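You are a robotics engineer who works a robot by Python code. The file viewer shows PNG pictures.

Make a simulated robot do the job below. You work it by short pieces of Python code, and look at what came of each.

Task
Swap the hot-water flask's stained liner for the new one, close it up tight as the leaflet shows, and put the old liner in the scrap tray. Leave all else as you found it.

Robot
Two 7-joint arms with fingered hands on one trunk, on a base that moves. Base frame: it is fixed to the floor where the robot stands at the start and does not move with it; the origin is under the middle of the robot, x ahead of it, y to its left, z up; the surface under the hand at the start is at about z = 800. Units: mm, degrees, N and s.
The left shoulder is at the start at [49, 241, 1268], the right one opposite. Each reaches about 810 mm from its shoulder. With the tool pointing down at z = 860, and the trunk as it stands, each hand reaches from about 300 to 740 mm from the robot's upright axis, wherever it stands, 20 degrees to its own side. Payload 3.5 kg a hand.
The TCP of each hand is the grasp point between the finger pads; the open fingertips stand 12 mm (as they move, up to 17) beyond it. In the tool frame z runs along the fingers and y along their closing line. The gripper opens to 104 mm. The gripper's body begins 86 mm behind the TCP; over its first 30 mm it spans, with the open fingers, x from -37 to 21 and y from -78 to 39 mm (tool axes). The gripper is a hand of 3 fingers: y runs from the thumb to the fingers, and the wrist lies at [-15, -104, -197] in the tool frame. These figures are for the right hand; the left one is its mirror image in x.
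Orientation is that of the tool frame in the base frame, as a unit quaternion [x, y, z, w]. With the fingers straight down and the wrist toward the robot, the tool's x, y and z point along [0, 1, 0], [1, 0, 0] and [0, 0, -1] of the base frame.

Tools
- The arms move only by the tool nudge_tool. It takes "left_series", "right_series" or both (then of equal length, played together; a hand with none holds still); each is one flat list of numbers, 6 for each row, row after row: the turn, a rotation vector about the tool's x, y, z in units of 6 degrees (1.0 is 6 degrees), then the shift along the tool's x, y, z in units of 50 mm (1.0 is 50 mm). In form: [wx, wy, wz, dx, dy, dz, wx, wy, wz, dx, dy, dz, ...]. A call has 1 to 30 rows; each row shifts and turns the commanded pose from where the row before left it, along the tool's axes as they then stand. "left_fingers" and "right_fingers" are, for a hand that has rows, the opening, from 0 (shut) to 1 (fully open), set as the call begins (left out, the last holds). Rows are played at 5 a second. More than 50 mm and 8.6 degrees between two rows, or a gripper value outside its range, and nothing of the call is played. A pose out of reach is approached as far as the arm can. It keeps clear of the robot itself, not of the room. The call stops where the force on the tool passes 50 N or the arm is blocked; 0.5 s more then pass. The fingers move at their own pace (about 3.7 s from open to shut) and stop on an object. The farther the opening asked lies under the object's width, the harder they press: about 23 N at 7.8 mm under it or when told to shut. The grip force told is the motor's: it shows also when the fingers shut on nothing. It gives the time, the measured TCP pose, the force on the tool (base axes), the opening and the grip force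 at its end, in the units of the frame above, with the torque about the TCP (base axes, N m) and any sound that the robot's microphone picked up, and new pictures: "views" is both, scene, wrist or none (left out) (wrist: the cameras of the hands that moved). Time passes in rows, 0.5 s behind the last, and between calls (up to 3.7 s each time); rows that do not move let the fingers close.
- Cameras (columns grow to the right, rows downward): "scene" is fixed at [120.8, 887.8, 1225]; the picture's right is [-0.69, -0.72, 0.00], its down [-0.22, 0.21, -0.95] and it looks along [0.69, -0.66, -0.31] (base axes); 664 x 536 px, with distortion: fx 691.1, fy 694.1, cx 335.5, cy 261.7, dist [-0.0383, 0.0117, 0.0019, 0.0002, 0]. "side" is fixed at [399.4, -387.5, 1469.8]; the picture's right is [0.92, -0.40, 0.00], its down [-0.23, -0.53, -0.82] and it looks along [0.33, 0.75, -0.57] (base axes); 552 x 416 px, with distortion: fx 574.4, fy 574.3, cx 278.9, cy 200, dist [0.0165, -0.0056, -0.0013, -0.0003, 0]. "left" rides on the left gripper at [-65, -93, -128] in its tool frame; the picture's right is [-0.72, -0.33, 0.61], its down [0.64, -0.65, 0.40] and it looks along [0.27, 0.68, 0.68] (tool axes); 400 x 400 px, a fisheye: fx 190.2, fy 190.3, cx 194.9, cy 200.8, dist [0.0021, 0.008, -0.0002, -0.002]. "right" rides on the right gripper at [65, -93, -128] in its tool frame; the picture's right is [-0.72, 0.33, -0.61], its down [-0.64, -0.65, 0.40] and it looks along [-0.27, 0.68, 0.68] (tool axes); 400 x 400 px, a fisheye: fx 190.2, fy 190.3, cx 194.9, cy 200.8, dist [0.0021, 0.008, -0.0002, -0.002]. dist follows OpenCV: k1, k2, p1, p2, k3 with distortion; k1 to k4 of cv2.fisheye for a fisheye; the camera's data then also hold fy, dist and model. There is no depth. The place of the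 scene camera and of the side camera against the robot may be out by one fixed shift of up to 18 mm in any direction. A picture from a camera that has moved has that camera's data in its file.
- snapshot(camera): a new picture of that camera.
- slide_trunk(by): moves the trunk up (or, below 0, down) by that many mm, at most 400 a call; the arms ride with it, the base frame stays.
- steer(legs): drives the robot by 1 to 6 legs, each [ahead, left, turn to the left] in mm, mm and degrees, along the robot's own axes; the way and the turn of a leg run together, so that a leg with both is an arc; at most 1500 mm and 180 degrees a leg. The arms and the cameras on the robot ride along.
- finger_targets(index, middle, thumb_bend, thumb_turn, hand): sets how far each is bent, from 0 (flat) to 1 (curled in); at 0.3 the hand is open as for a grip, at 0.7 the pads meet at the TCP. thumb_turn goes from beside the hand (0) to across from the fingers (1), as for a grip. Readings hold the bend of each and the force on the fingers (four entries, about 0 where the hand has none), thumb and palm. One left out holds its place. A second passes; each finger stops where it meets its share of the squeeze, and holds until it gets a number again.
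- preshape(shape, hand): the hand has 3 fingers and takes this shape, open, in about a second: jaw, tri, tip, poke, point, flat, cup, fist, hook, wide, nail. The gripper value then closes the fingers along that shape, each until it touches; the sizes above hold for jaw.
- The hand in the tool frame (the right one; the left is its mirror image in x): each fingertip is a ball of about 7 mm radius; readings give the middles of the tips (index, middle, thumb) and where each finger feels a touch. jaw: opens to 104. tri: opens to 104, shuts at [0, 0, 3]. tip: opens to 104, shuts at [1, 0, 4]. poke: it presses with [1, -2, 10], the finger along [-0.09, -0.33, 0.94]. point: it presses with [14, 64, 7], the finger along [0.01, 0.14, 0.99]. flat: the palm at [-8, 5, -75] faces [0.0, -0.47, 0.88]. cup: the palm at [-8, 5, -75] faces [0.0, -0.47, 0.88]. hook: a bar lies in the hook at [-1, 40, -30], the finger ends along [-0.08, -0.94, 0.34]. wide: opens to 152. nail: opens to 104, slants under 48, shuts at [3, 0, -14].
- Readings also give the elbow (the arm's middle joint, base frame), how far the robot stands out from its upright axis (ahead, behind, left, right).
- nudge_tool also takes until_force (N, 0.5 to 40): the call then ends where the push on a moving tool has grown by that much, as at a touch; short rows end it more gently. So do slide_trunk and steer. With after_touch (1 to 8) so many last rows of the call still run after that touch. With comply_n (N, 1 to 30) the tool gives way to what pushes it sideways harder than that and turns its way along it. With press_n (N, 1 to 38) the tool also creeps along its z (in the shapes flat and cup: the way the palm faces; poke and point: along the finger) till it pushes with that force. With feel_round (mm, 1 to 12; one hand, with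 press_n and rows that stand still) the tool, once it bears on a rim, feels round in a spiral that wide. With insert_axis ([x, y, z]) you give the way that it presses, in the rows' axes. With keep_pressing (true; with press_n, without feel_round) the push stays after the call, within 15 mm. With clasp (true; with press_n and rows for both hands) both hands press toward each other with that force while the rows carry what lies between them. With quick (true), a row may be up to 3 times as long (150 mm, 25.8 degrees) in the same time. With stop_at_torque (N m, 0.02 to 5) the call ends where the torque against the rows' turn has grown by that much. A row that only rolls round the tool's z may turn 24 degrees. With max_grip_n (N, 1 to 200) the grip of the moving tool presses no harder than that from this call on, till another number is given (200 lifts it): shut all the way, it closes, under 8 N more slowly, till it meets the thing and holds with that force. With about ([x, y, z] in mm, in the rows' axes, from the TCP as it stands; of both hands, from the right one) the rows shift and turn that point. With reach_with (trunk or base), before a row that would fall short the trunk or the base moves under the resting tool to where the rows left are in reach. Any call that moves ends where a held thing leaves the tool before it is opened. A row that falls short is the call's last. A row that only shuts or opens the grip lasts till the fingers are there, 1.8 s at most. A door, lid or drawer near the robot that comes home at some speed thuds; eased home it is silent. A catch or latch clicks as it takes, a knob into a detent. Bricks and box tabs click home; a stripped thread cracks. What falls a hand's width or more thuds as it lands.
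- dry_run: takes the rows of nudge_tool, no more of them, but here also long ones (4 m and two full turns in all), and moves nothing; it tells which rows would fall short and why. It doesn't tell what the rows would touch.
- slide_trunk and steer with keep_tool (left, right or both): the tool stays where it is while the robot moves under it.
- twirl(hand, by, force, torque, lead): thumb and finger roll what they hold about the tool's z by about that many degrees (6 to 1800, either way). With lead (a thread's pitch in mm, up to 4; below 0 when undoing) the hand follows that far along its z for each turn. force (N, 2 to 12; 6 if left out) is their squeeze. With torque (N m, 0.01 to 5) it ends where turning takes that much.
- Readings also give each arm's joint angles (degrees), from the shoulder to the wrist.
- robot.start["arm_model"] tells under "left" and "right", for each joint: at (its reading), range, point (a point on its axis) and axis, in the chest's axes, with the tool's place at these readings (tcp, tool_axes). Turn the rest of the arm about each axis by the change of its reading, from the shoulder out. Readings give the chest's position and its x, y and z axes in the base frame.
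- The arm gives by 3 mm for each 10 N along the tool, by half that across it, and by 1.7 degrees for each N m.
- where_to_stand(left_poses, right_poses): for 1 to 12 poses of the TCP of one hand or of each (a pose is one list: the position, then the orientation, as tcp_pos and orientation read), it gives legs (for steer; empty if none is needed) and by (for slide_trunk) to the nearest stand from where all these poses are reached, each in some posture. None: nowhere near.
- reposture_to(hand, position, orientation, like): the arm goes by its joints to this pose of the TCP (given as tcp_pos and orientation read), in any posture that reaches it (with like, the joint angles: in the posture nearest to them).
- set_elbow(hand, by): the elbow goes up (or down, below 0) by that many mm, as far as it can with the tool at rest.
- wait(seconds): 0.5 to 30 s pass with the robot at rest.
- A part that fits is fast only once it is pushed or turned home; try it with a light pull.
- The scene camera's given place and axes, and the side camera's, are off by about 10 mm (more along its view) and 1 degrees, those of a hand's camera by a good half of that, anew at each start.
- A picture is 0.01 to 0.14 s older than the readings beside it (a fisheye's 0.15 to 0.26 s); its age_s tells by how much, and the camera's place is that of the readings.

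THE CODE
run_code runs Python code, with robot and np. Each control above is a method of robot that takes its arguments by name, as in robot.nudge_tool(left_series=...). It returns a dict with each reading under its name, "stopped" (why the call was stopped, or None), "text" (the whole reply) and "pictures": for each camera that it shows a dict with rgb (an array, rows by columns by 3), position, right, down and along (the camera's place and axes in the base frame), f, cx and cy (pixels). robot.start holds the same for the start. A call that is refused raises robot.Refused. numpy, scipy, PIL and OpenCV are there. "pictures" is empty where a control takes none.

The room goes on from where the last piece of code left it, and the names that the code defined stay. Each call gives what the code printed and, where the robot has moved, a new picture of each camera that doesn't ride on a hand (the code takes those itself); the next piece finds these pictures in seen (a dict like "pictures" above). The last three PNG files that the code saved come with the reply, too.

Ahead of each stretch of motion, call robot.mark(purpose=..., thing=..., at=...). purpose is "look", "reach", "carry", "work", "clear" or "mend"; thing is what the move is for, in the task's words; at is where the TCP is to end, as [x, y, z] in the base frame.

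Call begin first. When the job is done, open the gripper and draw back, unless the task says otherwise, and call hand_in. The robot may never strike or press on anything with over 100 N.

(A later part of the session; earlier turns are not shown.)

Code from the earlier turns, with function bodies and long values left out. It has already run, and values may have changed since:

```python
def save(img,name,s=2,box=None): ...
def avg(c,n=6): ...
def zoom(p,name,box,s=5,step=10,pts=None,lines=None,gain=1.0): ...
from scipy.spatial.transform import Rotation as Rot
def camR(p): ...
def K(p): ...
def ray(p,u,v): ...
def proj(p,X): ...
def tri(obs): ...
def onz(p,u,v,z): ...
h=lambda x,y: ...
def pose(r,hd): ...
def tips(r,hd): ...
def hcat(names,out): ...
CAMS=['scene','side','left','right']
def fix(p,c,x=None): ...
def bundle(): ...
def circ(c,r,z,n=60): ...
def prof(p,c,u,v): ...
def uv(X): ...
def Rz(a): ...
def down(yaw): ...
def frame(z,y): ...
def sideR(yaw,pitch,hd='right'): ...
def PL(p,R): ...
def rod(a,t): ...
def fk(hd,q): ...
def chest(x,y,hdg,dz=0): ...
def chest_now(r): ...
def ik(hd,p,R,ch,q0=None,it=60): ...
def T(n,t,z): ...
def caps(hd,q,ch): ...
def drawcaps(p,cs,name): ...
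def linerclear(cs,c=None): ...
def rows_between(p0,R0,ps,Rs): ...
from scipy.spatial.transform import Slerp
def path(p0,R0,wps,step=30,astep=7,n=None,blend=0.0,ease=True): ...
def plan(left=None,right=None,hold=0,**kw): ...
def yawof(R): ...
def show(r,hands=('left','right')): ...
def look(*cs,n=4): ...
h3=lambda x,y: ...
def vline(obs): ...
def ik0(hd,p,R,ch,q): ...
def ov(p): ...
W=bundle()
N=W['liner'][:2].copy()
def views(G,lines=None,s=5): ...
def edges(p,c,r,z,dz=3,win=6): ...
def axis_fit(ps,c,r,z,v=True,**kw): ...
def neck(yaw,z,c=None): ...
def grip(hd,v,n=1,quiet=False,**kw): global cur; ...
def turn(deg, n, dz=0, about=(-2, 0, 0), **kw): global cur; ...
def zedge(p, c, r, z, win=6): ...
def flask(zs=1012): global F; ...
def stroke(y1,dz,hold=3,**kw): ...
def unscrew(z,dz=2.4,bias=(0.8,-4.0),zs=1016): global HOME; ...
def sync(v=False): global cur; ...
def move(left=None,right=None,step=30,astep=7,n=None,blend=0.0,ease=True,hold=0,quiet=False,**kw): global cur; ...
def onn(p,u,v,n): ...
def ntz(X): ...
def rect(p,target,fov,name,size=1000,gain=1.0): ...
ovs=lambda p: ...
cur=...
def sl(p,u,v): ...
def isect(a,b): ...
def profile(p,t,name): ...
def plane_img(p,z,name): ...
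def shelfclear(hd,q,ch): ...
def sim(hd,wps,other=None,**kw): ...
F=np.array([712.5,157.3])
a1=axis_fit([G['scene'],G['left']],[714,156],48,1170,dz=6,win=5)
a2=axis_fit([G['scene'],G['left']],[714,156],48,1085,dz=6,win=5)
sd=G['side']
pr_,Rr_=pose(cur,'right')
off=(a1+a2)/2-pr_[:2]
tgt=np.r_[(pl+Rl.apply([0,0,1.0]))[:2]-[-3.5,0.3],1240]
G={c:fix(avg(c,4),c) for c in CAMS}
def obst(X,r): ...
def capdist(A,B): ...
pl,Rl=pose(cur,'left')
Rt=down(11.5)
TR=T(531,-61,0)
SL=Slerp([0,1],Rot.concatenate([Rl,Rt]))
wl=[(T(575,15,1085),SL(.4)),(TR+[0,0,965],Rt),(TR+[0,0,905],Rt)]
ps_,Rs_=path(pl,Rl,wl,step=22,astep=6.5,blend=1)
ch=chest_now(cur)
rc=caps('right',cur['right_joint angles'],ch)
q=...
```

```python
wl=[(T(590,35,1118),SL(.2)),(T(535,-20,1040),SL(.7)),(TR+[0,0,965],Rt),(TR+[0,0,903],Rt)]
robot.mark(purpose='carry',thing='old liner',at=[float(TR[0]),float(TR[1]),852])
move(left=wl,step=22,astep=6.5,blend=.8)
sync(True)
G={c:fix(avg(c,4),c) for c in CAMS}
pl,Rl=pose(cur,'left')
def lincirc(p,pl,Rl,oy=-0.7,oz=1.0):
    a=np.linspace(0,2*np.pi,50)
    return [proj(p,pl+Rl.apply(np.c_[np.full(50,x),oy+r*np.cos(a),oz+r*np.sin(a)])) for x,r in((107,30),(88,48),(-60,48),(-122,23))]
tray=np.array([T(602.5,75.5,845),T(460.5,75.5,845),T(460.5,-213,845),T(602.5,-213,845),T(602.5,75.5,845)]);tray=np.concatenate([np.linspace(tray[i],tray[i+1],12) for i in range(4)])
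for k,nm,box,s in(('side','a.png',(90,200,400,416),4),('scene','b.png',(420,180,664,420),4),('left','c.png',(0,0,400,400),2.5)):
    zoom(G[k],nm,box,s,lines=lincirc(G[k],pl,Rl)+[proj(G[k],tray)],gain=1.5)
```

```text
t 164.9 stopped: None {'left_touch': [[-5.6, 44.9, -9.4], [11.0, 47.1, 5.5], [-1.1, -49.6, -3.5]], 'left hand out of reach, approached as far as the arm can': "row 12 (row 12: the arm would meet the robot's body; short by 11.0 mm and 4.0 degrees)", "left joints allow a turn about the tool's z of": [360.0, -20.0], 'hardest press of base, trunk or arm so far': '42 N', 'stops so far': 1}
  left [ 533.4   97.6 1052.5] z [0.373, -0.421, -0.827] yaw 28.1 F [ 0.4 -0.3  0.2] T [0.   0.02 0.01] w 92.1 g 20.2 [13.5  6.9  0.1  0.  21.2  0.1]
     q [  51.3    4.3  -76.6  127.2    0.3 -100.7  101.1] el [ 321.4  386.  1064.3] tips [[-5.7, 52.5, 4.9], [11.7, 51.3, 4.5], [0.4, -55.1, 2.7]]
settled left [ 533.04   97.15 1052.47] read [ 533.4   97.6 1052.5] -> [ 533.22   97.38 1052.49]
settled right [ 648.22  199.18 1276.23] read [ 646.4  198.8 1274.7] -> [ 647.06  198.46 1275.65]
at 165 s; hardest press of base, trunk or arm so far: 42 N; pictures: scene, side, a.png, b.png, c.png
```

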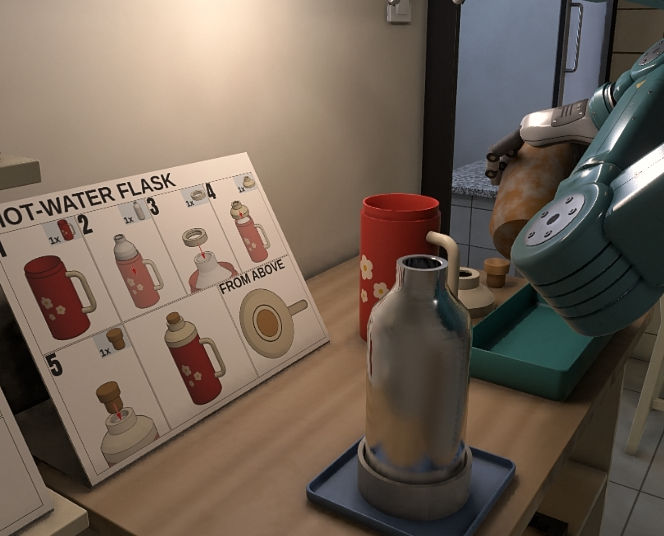

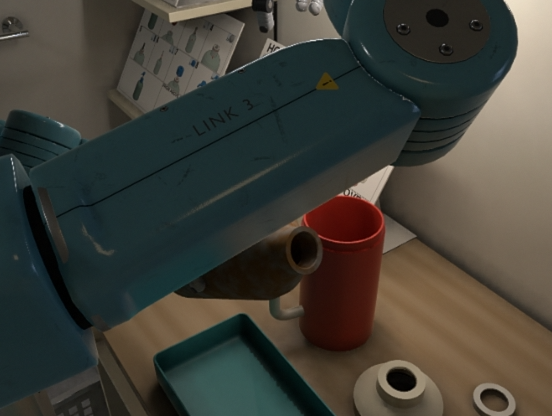

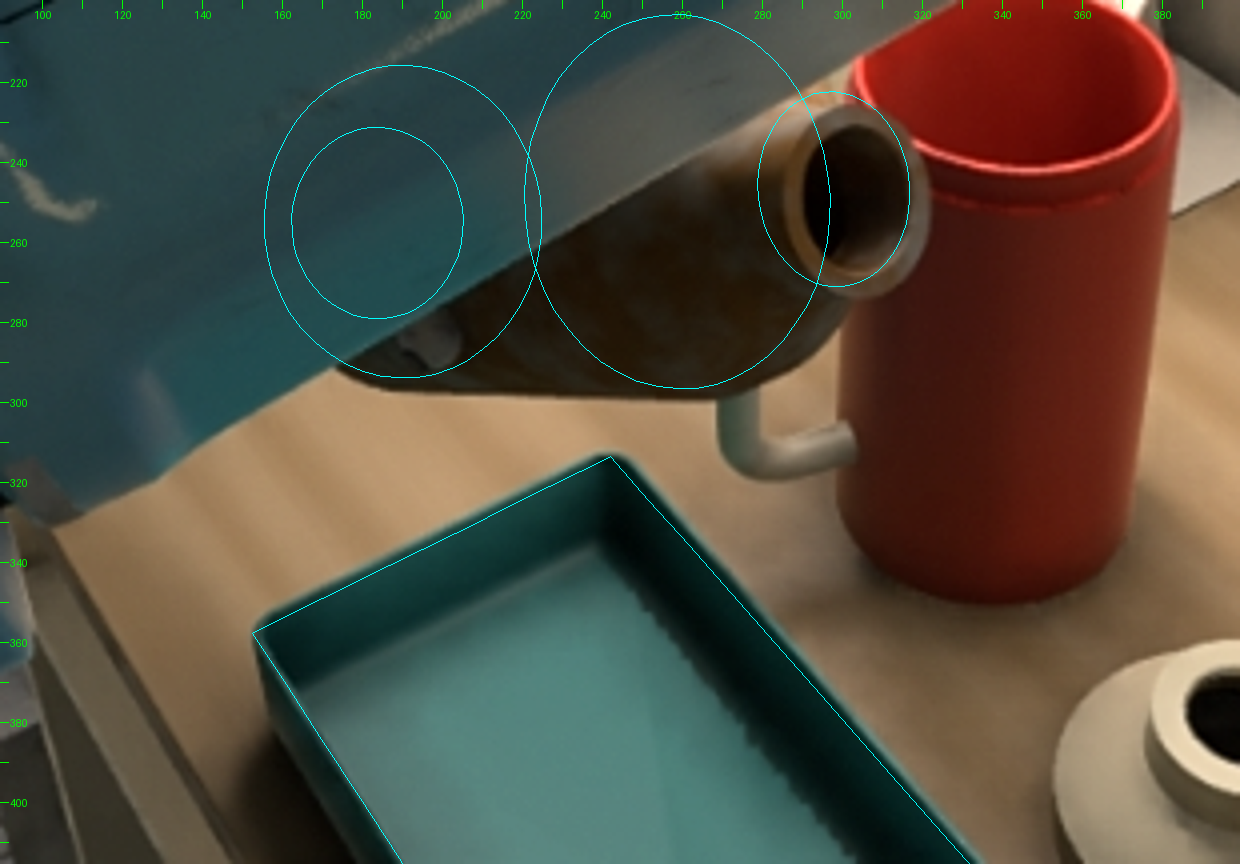

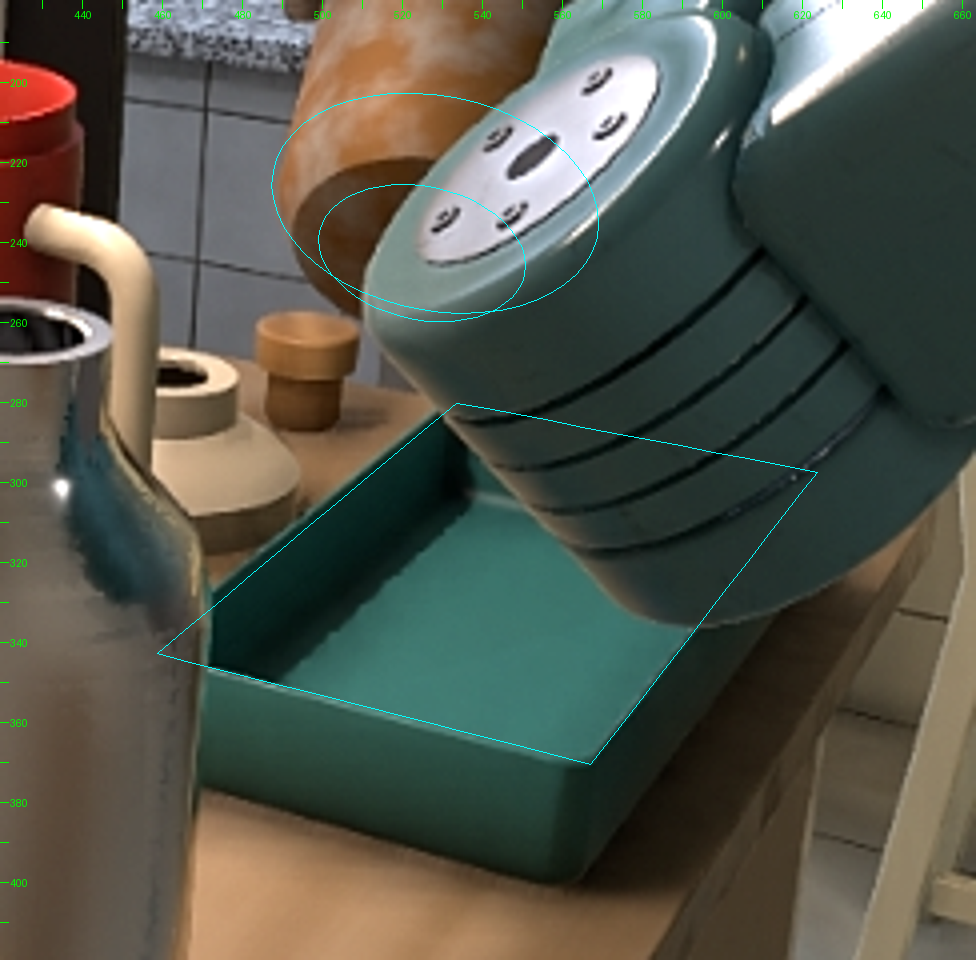

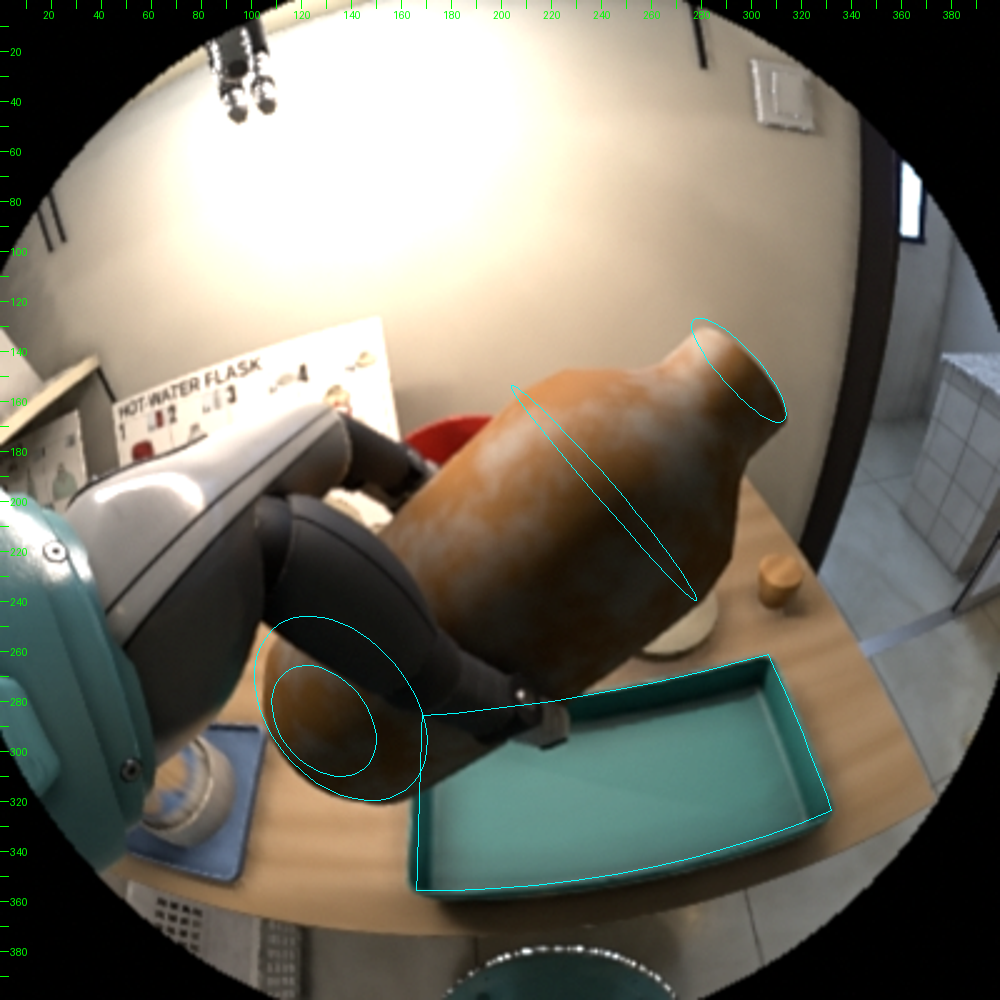

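```python
def ok(**kw):
    t=robot.dry_run(**plan(**kw))['text'];good=t.startswith('every row')
    if not good: print(t)
    return good
SL=Slerp([0,1],Rot.concatenate([Rl,Rt]))
wl=[(T(535,-42,975),SL(.45)),(TR+[0,0,925],Rt),(TR+[0,0,905],Rt)]
sim('left',wl,step=20)
if ok(left=wl,step=20,astep=6,blend=.8):
    move(left=wl,step=20,astep=6,blend=.8)
sync(True)
def trayviews():
    global G
    G={c:fix(avg(c,4),c) for c in CAMS};pl,Rl=pose(cur,'left')
    for k,nm,box,s in(('side','a.png',(90,200,400,416),4),('right','b.png',(0,200,240,400),4),('left','c.png',(0,0,400,400),2.5)):
        zoom(G[k],nm,box,s,lines=lincirc(G[k],pl,Rl,oz=3.5)+[proj(G[k],tray)],gain=1.5)
trayviews()
```

```text
left [ 533.   93. 1043.] [  51.    4.  -77.  126.    1. -101.  100.] 0.0 [ 322.  385. 1063.] liner 57 shelf 321
left [ 533.   79. 1008.] [  52.    1.  -81.  119.    3. -100.   97.] 0.0 [ 327.  371. 1063.] liner 57 shelf 345
left [533.  65. 974.] [ 52.  -2. -84. 112.   5. -99.  94.] 0.0 [ 333.  354. 1064.] liner 59 shelf 371
left [533.  53. 942.] [  54.   -9.  -86.  101.   10. -100.   87.] 0.0 [ 346.  324. 1075.] liner 70 shelf 371
left [533.  46. 912.] [ 54. -12. -89.  93.  12. -98.  83.] 0.0 [ 348.  307. 1077.] liner 80 shelf 380
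left [533.  46. 905.] [ 53. -12. -89.  92.  12. -97.  84.] 0.0 [ 346.  307. 1075.] liner 80 shelf 385
t 167.5 stopped: None {'left_touch': [[-6.4, 47.1, 1.9], [10.1, 46.7, 5.0], [-0.2, -47.8, -1.6]], "left joints allow a turn about the tool's z of": [140.0, -20.0], 'hardest press of base, trunk or arm so far': '42 N', 'stops so far': 1}
  left [533.1  45.2 904.7] z [-0.001, -0.002, -1.0] yaw 11.4 F [-0.6 -0.7  0.3] T [-0.02  0.   -0.02] w 90.9 g 19.7 [11.4  8.6  0.   0.  20.6  0. ]
     q [ 55.  -11.9 -90.7  91.7  13.9 -96.5  85.1] el [ 353.6  305.6 1081.8] tips [[-5.7, 51.7, 3.9], [11.1, 51.9, 4.0], [-0.5, -53.4, 2.5]]
settled left [534.31  46.12 906.54] read [533.1  45.2 904.7] -> [533.1   45.87 905.31]
settled right [ 648.49  199.07 1276.1 ] read [ 646.6  198.6 1274.5] -> [ 647.3   198.65 1275.48]
at 168 s; hardest press of base, trunk or arm so far: 42 N; pictures: scene, side, a.png, b.png, c.png
```

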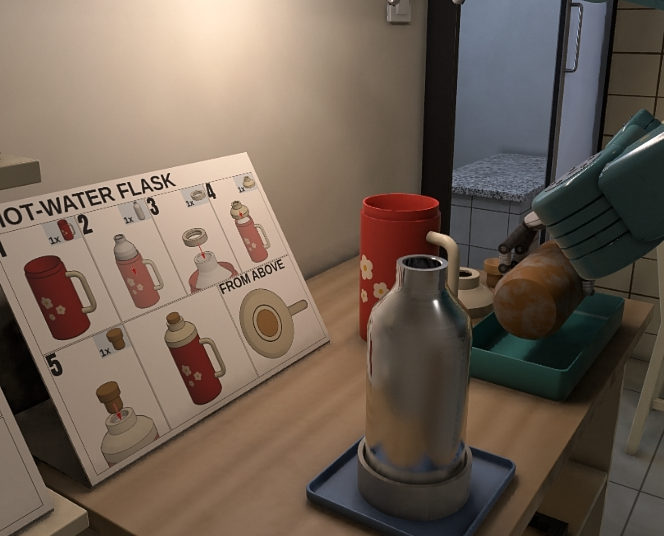

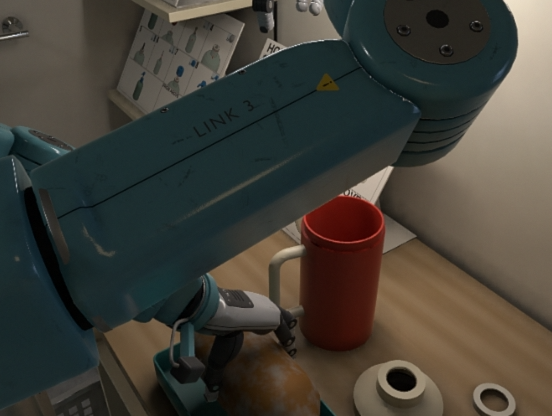

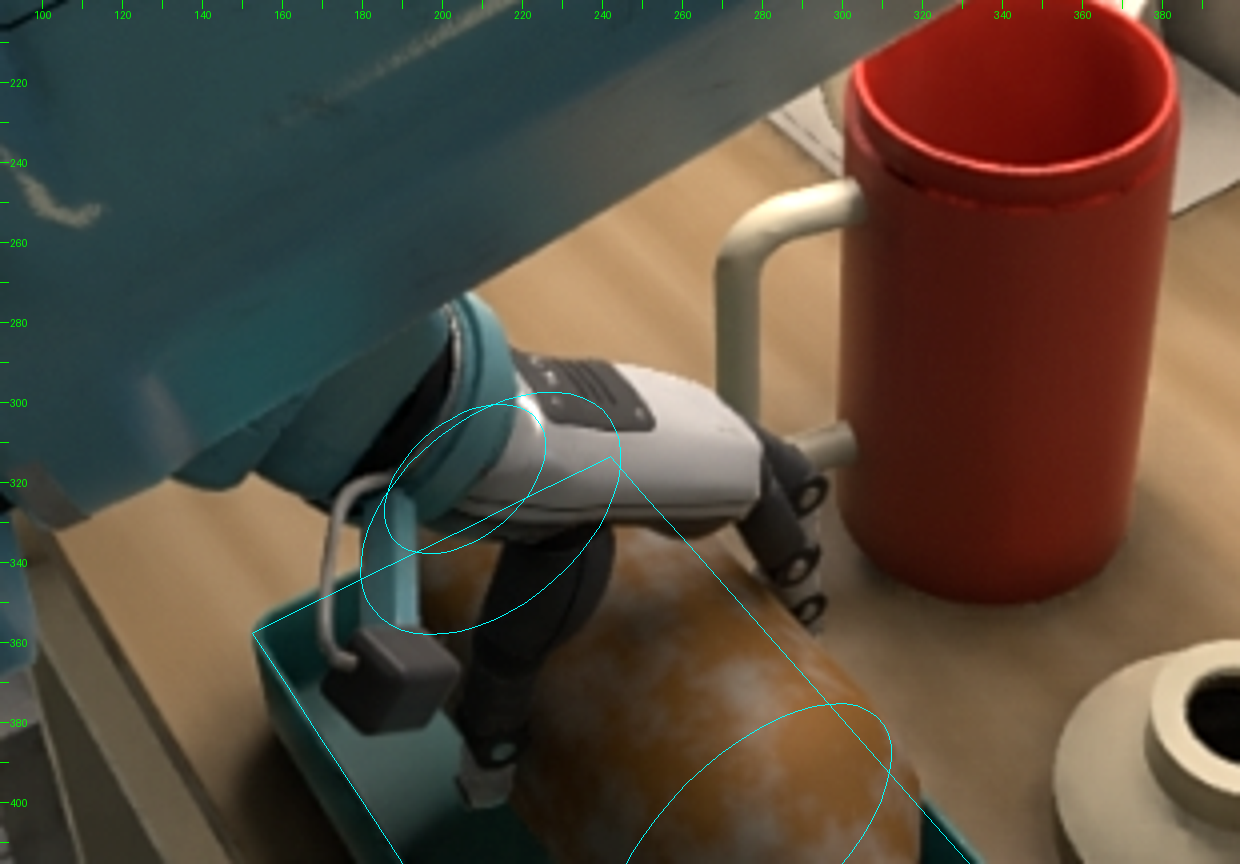

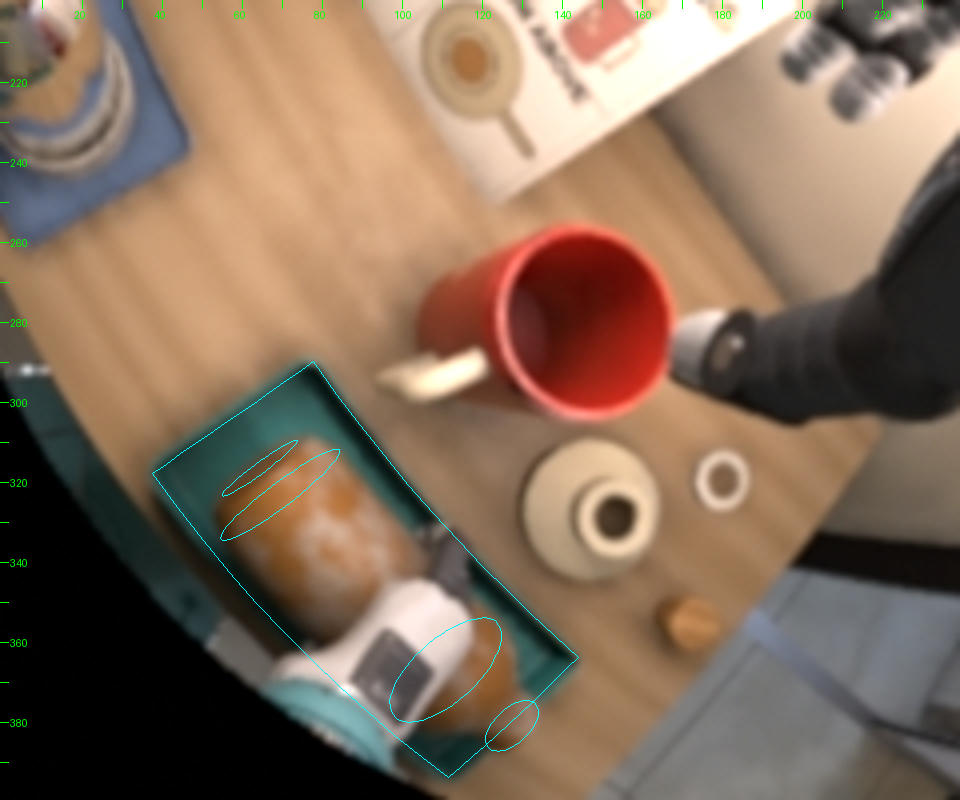

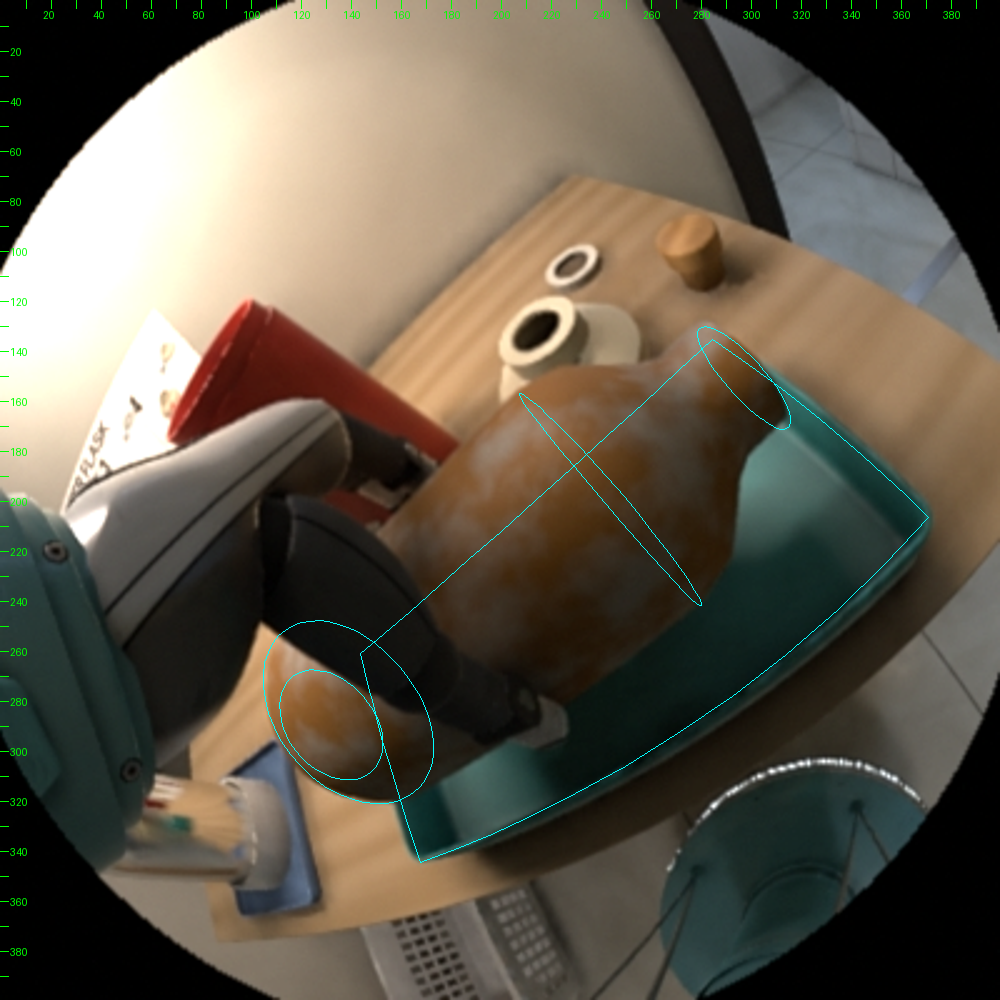

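```python
move(left=[(TR+[0,0,868],Rt)],step=9,quiet=True)
move(left=[(TR+[0,0,848],Rt)],step=2,ease=False,until_force=4)
sync(True);trayviews()
```

```text
t 171.3 stopped: stopped in row 8 (left hand): the force on the tool changed by as much as was asked; the commanded pose now lies on the row's line, as far along as the tool got {'left_touch': [[-5.6, 44.8, -10.2], [11.0, 46.5, 5.2], [0.3, -48.2, -4.7]], "left joints allow a turn about the tool's z of": [140.0, -10.0], 'hardest press of base, trunk or arm so far': '42 N', 'stops so far': 1, 'stopped in row 8 (left hand)': "the force on the tool changed by as much as was asked; the commanded pose now lies on the row's line, as far along as the tool got"}
  left [532.3  46.1 858.3] z [0.0, -0.003, -1.0] yaw 11.5 F [1.1 0.8 0.6] T [-0.02  0.   -0.05] w 93.0 g 20.4 [12.3  8.2  0.   0.  20.7  0. ]
     q [ 50.1 -11.4 -93.1  85.9   9.  -90.1  85.4] el [ 335.3  306.8 1062. ] tips [[-4.7, 53.8, 4.1], [11.1, 51.9, 4.0], [-0.5, -53.4, 2.5]]
settled left [534.31  47.   858.31] read [532.3  46.1 858.3] -> [533.3   46.55 858.3 ]
settled right [ 647.83  199.17 1276.33] read [ 646.   198.7 1274.7] -> [ 647.08  198.88 1275.53]
at 171 s; hardest press of base, trunk or arm so far: 42 N; pictures: scene, side, a.png, b.png, c.png
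```

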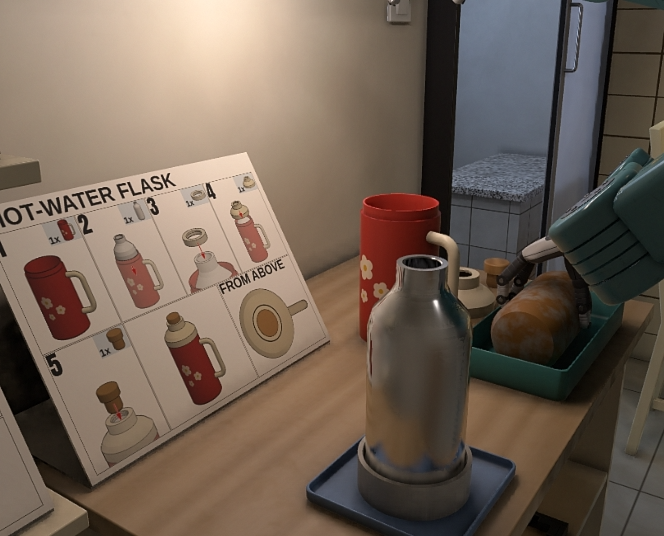

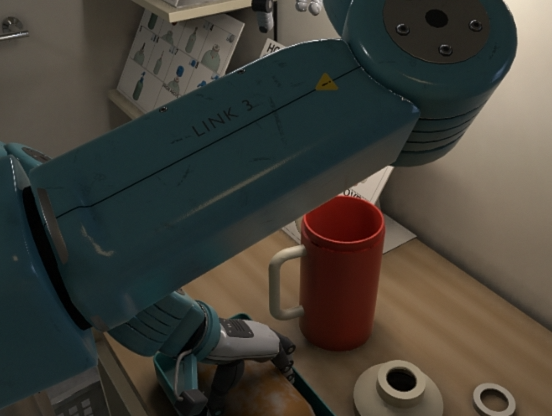

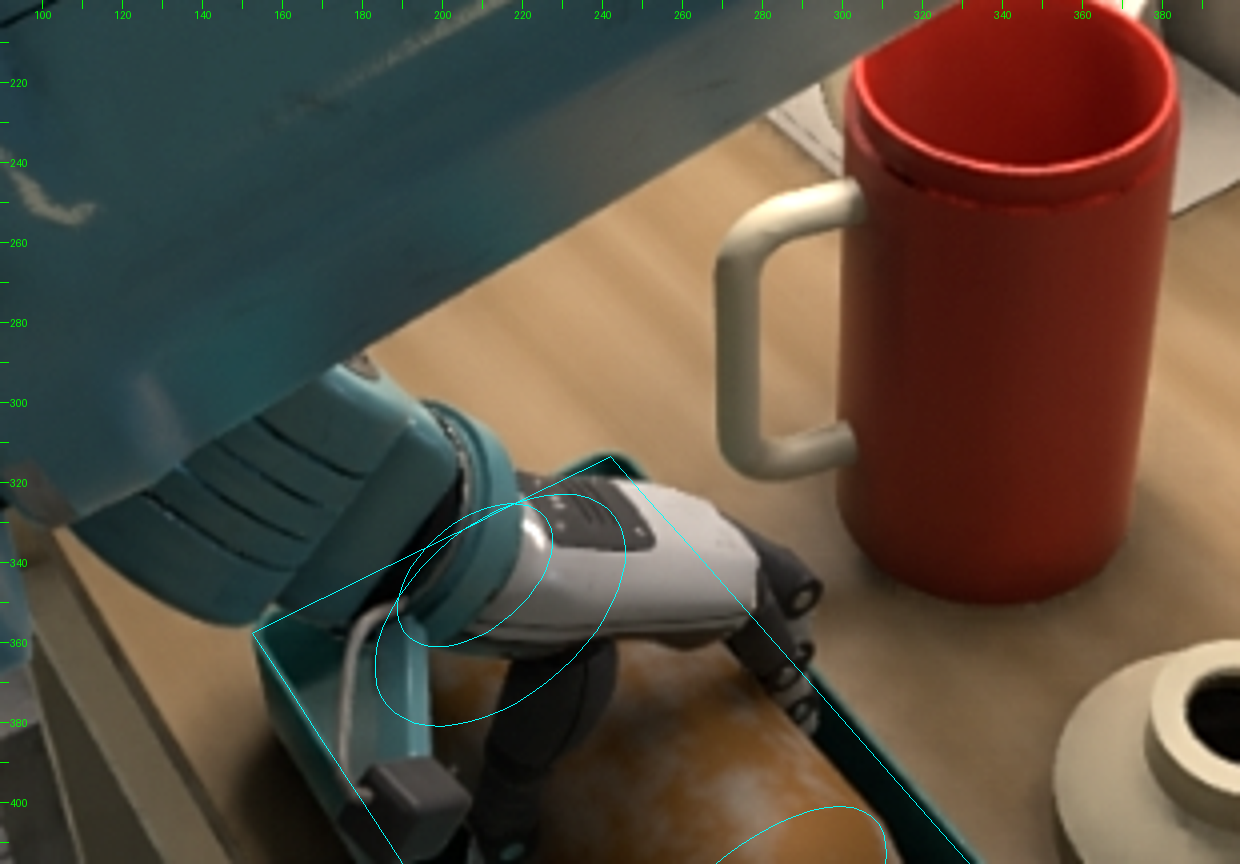

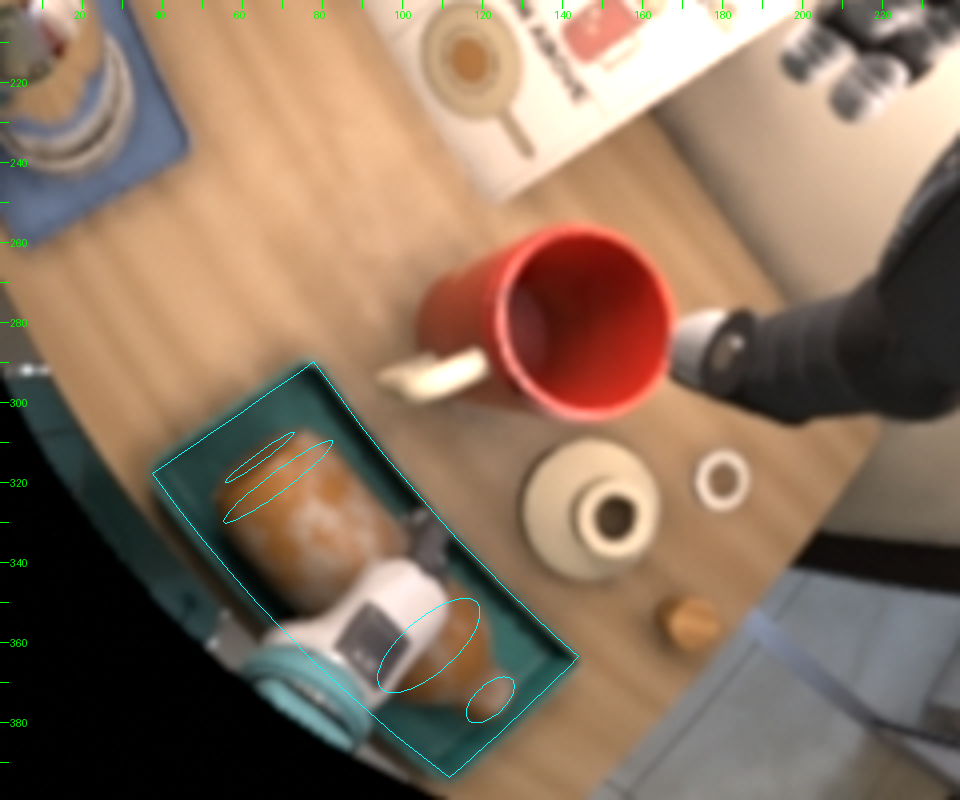

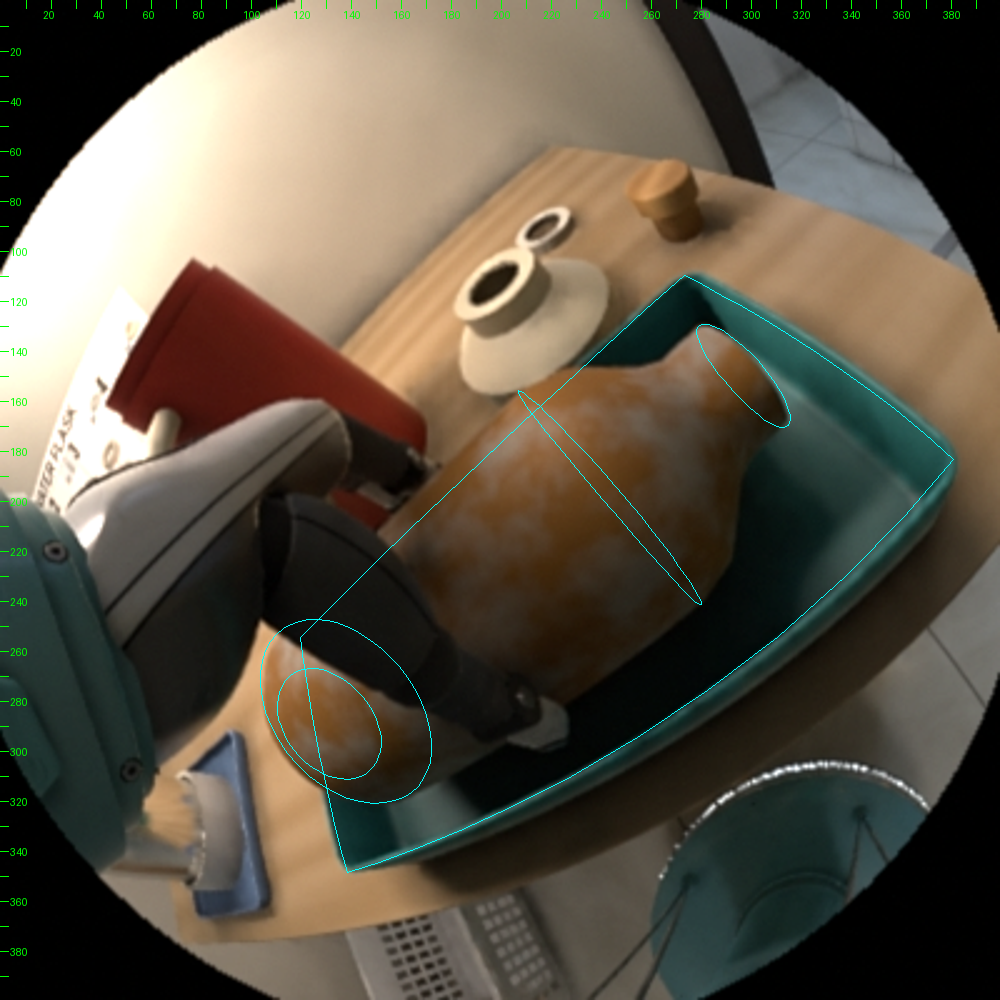

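```python
robot.mark(purpose='clear',thing='old liner',at=[float(TR[0]),float(TR[1]),935])
grip('left',0.73,quiet=True);print(cur['left_grip_width'],cur['left_ft_force'])
move(left=[(TR+[0,0,935],Rt)],step=14)
G={c:fix(avg(c,4),c) for c in CAMS};Gempty=G
HB,e=vline([(G['scene'],452.5,275),(G['side'],273.5,290)]);print('bar',HB)
print(tri([(G['scene'],399.7,200.5),(G['side'],342.7,219.3)]))
F=axis_fit([G['scene'],G['side']],F,56,975,dz=4,win=4)
ovs=lambda p:[proj(p,circ(F,r,z)) for r,z in((53,1004),(55,801))]+[proj(p,np.linspace(np.r_[HB,860],np.r_[HB,950],8))]
zoom(G['left'],'a.png',(0,0,400,400),2.5,lines=ovs(G['left']),gain=1.3);zoom(G['right'],'b.png',(0,200,240,400),4,lines=ovs(G['right']));zoom(G['scene'],'c.png',(340,170,664,420),3.5,lines=ovs(G['scene']),gain=1.3)
```

```text
113.7 [-0.6, -0.1, 0.3]
t 175.3 stopped: None {"left joints allow a turn about the tool's z of": [150.0, -30.0], 'hardest press of base, trunk or arm so far': '42 N', 'stops so far': 1}
  left [530.8  45.3 935.7] z [-0.001, -0.002, -1.0] yaw 11.4 F [-0.2 -0.4  0.1] T [ 0.    0.   -0.03] w 113.7 g 0.0 [0.  0.  0.  0.1 0.  0. ]
     q [  55.3  -12.5  -86.9   95.3   14.  -101.4   82.6] el [ 352.3  307.4 1083.4] tips [[-5.9, 62.3, 0.3], [10.8, 61.5, 1.9], [0.0, -62.3, -0.5]]
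bar [612.85 163.19]
(array([ 712.41,  156.62, 1004.66]), [np.float64(2.0), np.float64(2.0)])
axis z 975 [712.07 156.84] res [ 0. -0.] r [56.63 56.56]
at 175 s; hardest press of base, trunk or arm so far: 42 N; pictures: scene, side, a.png, b.png, c.png
```

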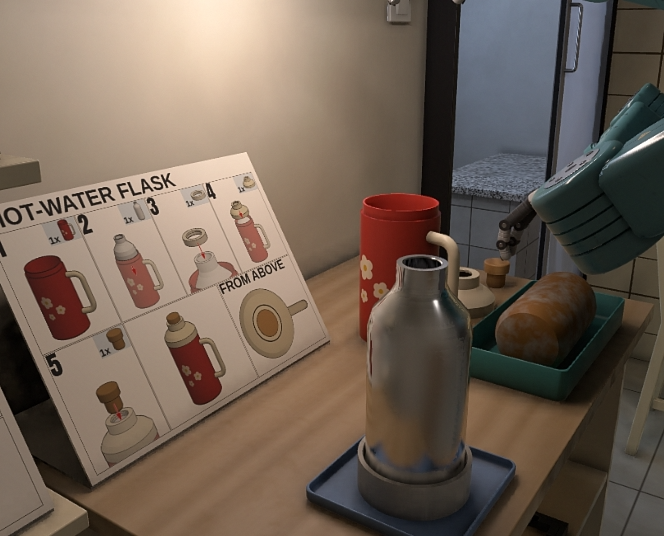

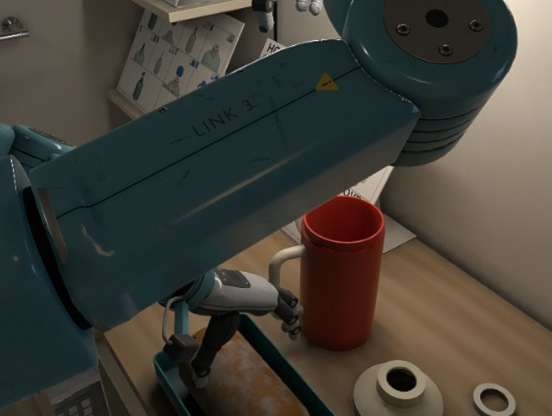

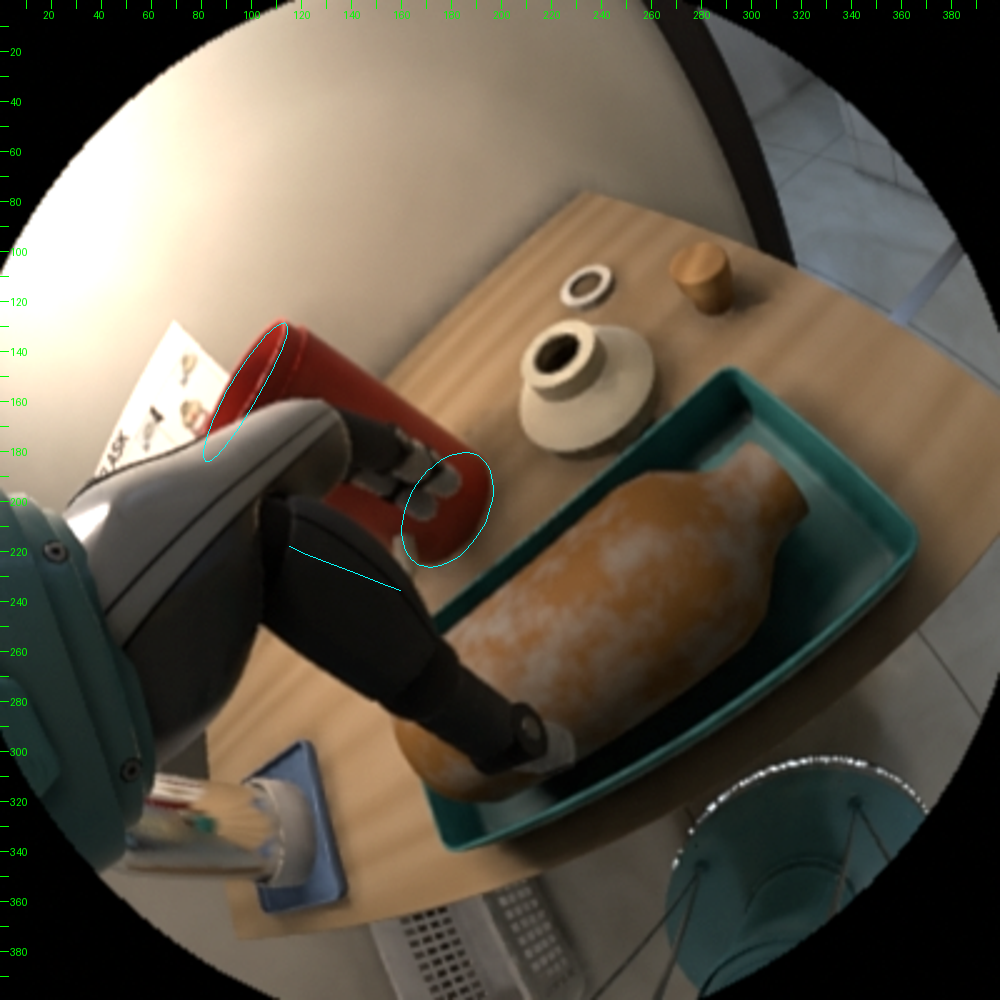

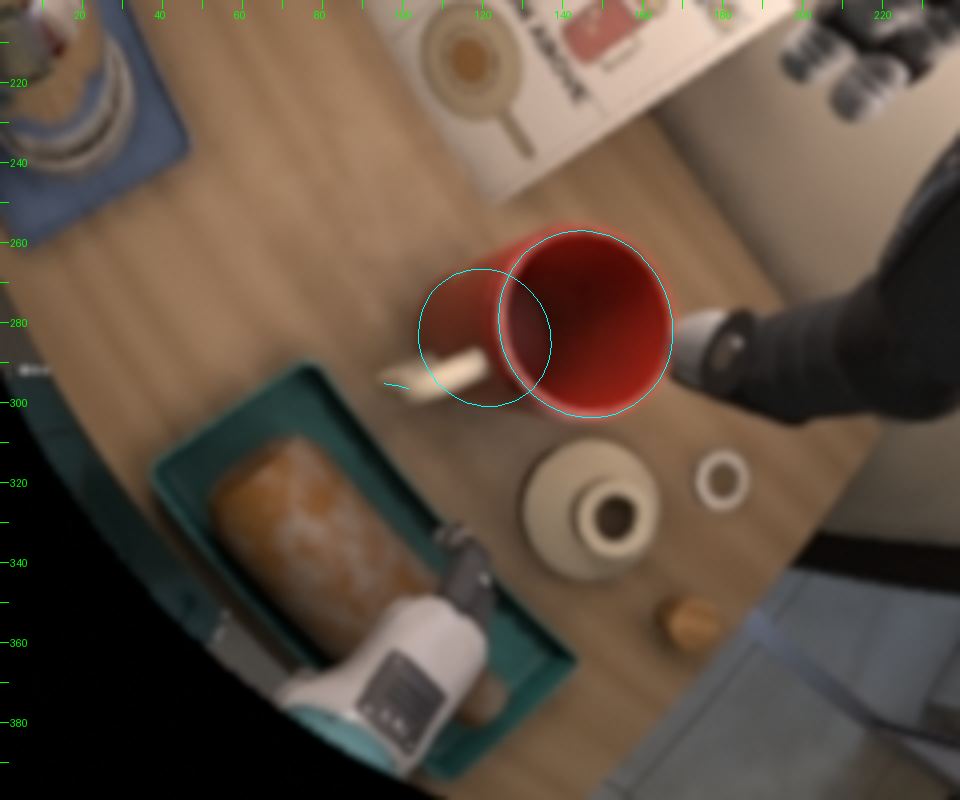

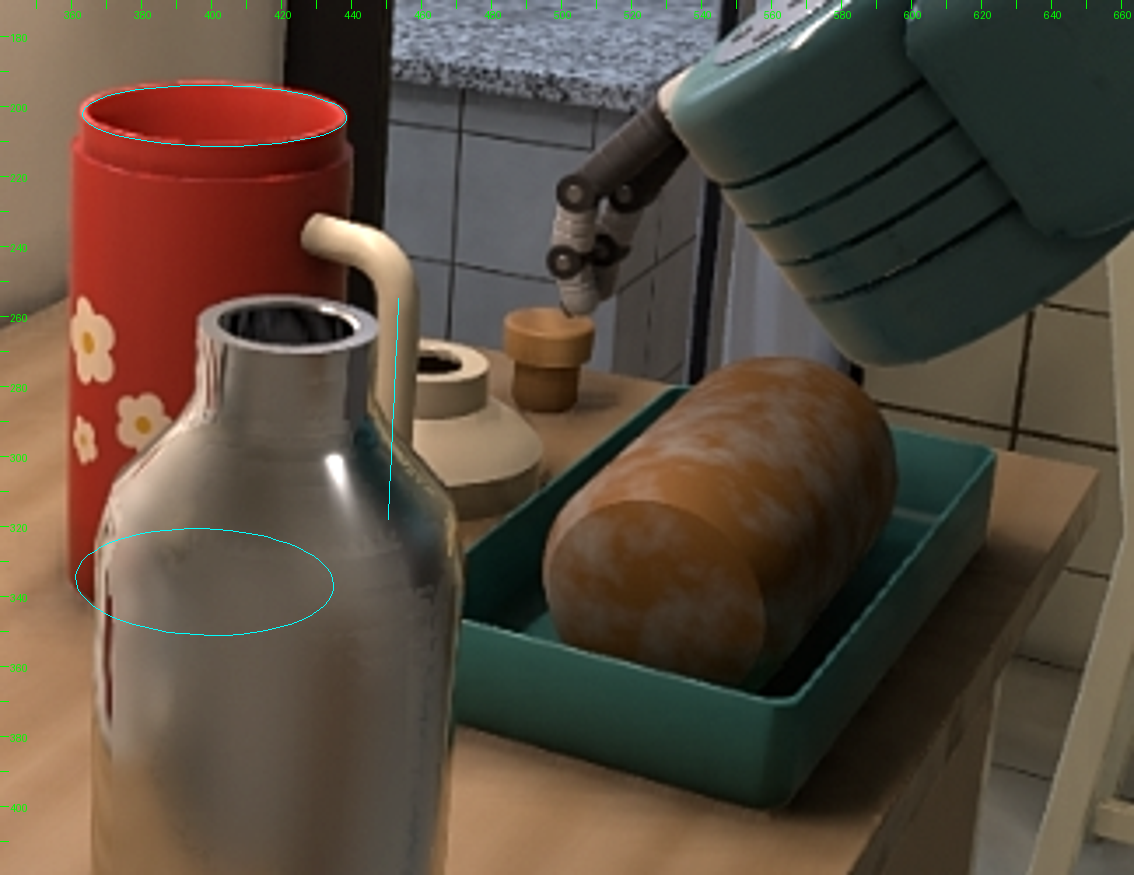

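```python
HB=np.array([613.5,163.5]);RH=sideR(-22,28,'left');zH=RH.apply([0,0,1])
pH=np.r_[HB,922]-2.5*zH;preH=pH-45*zH
sync();pl,Rl=pose(cur,'left');SL=Slerp([0,1],Rot.concatenate([Rl,RH]))
wl=[(T(535,25,960),SL(.6)),(preH-12*zH,RH),(preH,RH)]
ps_,Rs_=path(pl,Rl,wl,step=22,astep=7,blend=.8);q=np.array(cur['left_joint angles']);ch=chest_now(cur)
oldl=[(T(525,10,852),T(525,-120,852),50)]
for i,(p_,R_x) in enumerate(zip(ps_,Rs_)):
    q,e,mg,el=ik0('left',p_,R_x,ch,q);w=max(30,62-2.8*i)
    fing=[(p_+R_x.apply([x,w+12,-30]),p_+R_x.apply([x,w,4]),10) for x in(-12,16)]+[(p_+R_x.apply([0,-w-5,-50]),p_+R_x.apply([0,-w,3]),11)]
    o=[obst(a+(b-a)*s,r) for a,b,r in fing for s in(0,.5,1)]
    print(p_.round(),q.round(),el.round(),'new',linerclear(caps('left',q,ch)),'old',capdist(caps('left',q,ch)+fing,oldl),{k:round(min(x[k] for x in o)) for k in o[0]})
print(ok(left=wl,step=22,astep=7,blend=.8))
qL=ik0('left',pH,RH,ch,q)[0];lc=caps('left',qL,ch);print('at handle, old liner',capdist(lc,oldl))
for yaw in(45,60,75):
    wr=[neck(yaw,1120,N),neck(yaw,1031,N)];q=np.array(cur['right_joint angles']);m=1e9
    for p_,R_x in zip(*path(*pose(cur,'right'),wr)):
        q,e,mg,el=ik0('right',p_,R_x,ch,q);m=min(m,capdist(caps('right',q,ch),lc))
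    print(yaw,q.round(),round(e,1),el.round(),'arms',m,ok(left=wl+[(pH,RH)],right=wr,step=40,astep=8))
```

```text
[531.  52. 937.] [  54.  -10.  -87.   98.   12. -101.   86.] [ 350.  316. 1079.] new 75 old 25 {'shell': 68, 'handle': 54}
[529.  64. 941.] [  53.   -7.  -87.  104.    8. -102.   91.] [ 341.  332. 1070.] new 67 old 27 {'shell': 68, 'handle': 40}
[528.  76. 944.] [  51.   -3.  -87.  108.    4. -102.   96.] [ 331.  348. 1061.] new 61 old 29 {'shell': 71, 'handle': 31}
[526.  88. 947.] [  49.    0.  -87.  112.   -1. -101.  101.] [ 319.  361. 1053.] new 60 old 31 {'shell': 72, 'handle': 30}
[524.  99. 951.] [  47.    3.  -87.  115.   -5. -101.  106.] [ 307.  373. 1045.] new 63 old 33 {'shell': 76, 'handle': 33}
[522. 111. 954.] [  45.    6.  -88.  118.  -10. -101.  112.] [ 294.  384. 1037.] new 68 old 36 {'shell': 81, 'handle': 34}
[522. 123. 957.] [  43.    8.  -88.  120.  -15. -100.  117.] [ 281.  393. 1031.] new 77 old 38 {'shell': 84, 'handle': 35}
[524. 134. 958.] [ 41.  11. -88. 121. -20. -98. 122.] [ 268.  400. 1025.] new 86 old 39 {'shell': 85, 'handle': 35}
[532. 145. 957.] [ 39.  12. -87. 120. -24. -96. 128.] [ 257.  404. 1020.] new 95 old 37 {'shell': 82, 'handle': 33}
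[541. 156. 955.] [ 38.  13. -86. 118. -28. -94. 134.] [ 248.  406. 1015.] new 103 old 37 {'shell': 78, 'handle': 32}
[550. 166. 953.] [ 36.  14. -85. 116. -32. -91. 141.] [ 240.  406. 1011.] new 108 old 39 {'shell': 75, 'handle': 33}
[561. 175. 950.] [ 34.  13. -84. 113. -35. -89. 147.] [ 235.  402. 1007.] new 110 old 43 {'shell': 71, 'handle': 35}
[570. 179. 946.] [ 33.  12. -83. 110. -37. -88. 151.] [ 234.  397. 1005.] new 110 old 45 {'shell': 65, 'handle': 34}
[575. 179. 944.] [ 34.  12. -83. 109. -37. -87. 152.] [ 236.  397. 1006.] new 107 old 45 {'shell': 61, 'handle': 30}
left hand would fall short: row 5, 6, 7, 8 (row 5: the arm would meet the robot's body; short by 8.0 mm and 4.0 degrees; another posture of the arm reaches the last pose; with reach_with the robot looks for a place from which the rows are in reach)
left fingertips at the last pose, as now bent (base frame): [[602.0, 235.0, 948.0], [596.0, 237.0, 932.0], [551.0, 121.0, 943.0]]
False
at handle, old liner 43
left hand would fall short: row 5, 6, 7 (row 5: the arm would meet the robot's body; short by 13.0 mm and 7.0 degrees; another posture of the arm reaches the last pose; with reach_with the robot looks for a place from which the rows are in reach)
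left fingertips at the last pose, as now bent (base frame): [[639.0, 220.0, 927.0], [633.0, 223.0, 911.0], [588.0, 106.0, 922.0]]
right fingertips at the last pose, as now bent (base frame): [[480.0, 455.0, 1027.0], [493.0, 443.0, 1027.0], [429.0, 395.0, 1028.0]]
45 [ 87. -19. -90.  77.  46. -81.  76.] 0.0 [ 502.   80. 1228.] arms 73 False
left hand would fall short: row 5, 6, 7 (row 5: the arm would meet the robot's body; short by 13.0 mm and 7.0 degrees; another posture of the arm reaches the last pose; with reach_with the robot looks for a place from which the rows are in reach)
left fingertips at the last pose, as now bent (base frame): [[639.0, 220.0, 927.0], [633.0, 223.0, 911.0], [588.0, 106.0, 922.0]]
right fingertips at the last pose, as now bent (base frame): [[472.0, 459.0, 1027.0], [487.0, 451.0, 1027.0], [438.0, 389.0, 1028.0]]
60 [ 85. -14. -88.  80.  48. -73.  60.] 0.0 [ 517.   63. 1219.] arms 75 False
left hand would fall short: row 5, 6, 7 (row 5: the arm would meet the robot's body; short by 13.0 mm and 7.0 degrees; another posture of the arm reaches the last pose; with reach_with the robot looks for a place from which the rows are in reach)
left fingertips at the last pose, as now bent (base frame): [[639.0, 220.0, 927.0], [633.0, 223.0, 911.0], [588.0, 106.0, 922.0]]
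right fingertips at the last pose, as now bent (base frame): [[462.0, 461.0, 1027.0], [478.0, 458.0, 1027.0], [447.0, 384.0, 1028.0]]
75 [ 83. -11. -85.  80.  53. -66.  41.] 0.0 [ 525.   51. 1209.] arms 87 False
at 175 s; hardest press of base, trunk or arm so far: 42 N; pictures: scene, side
```

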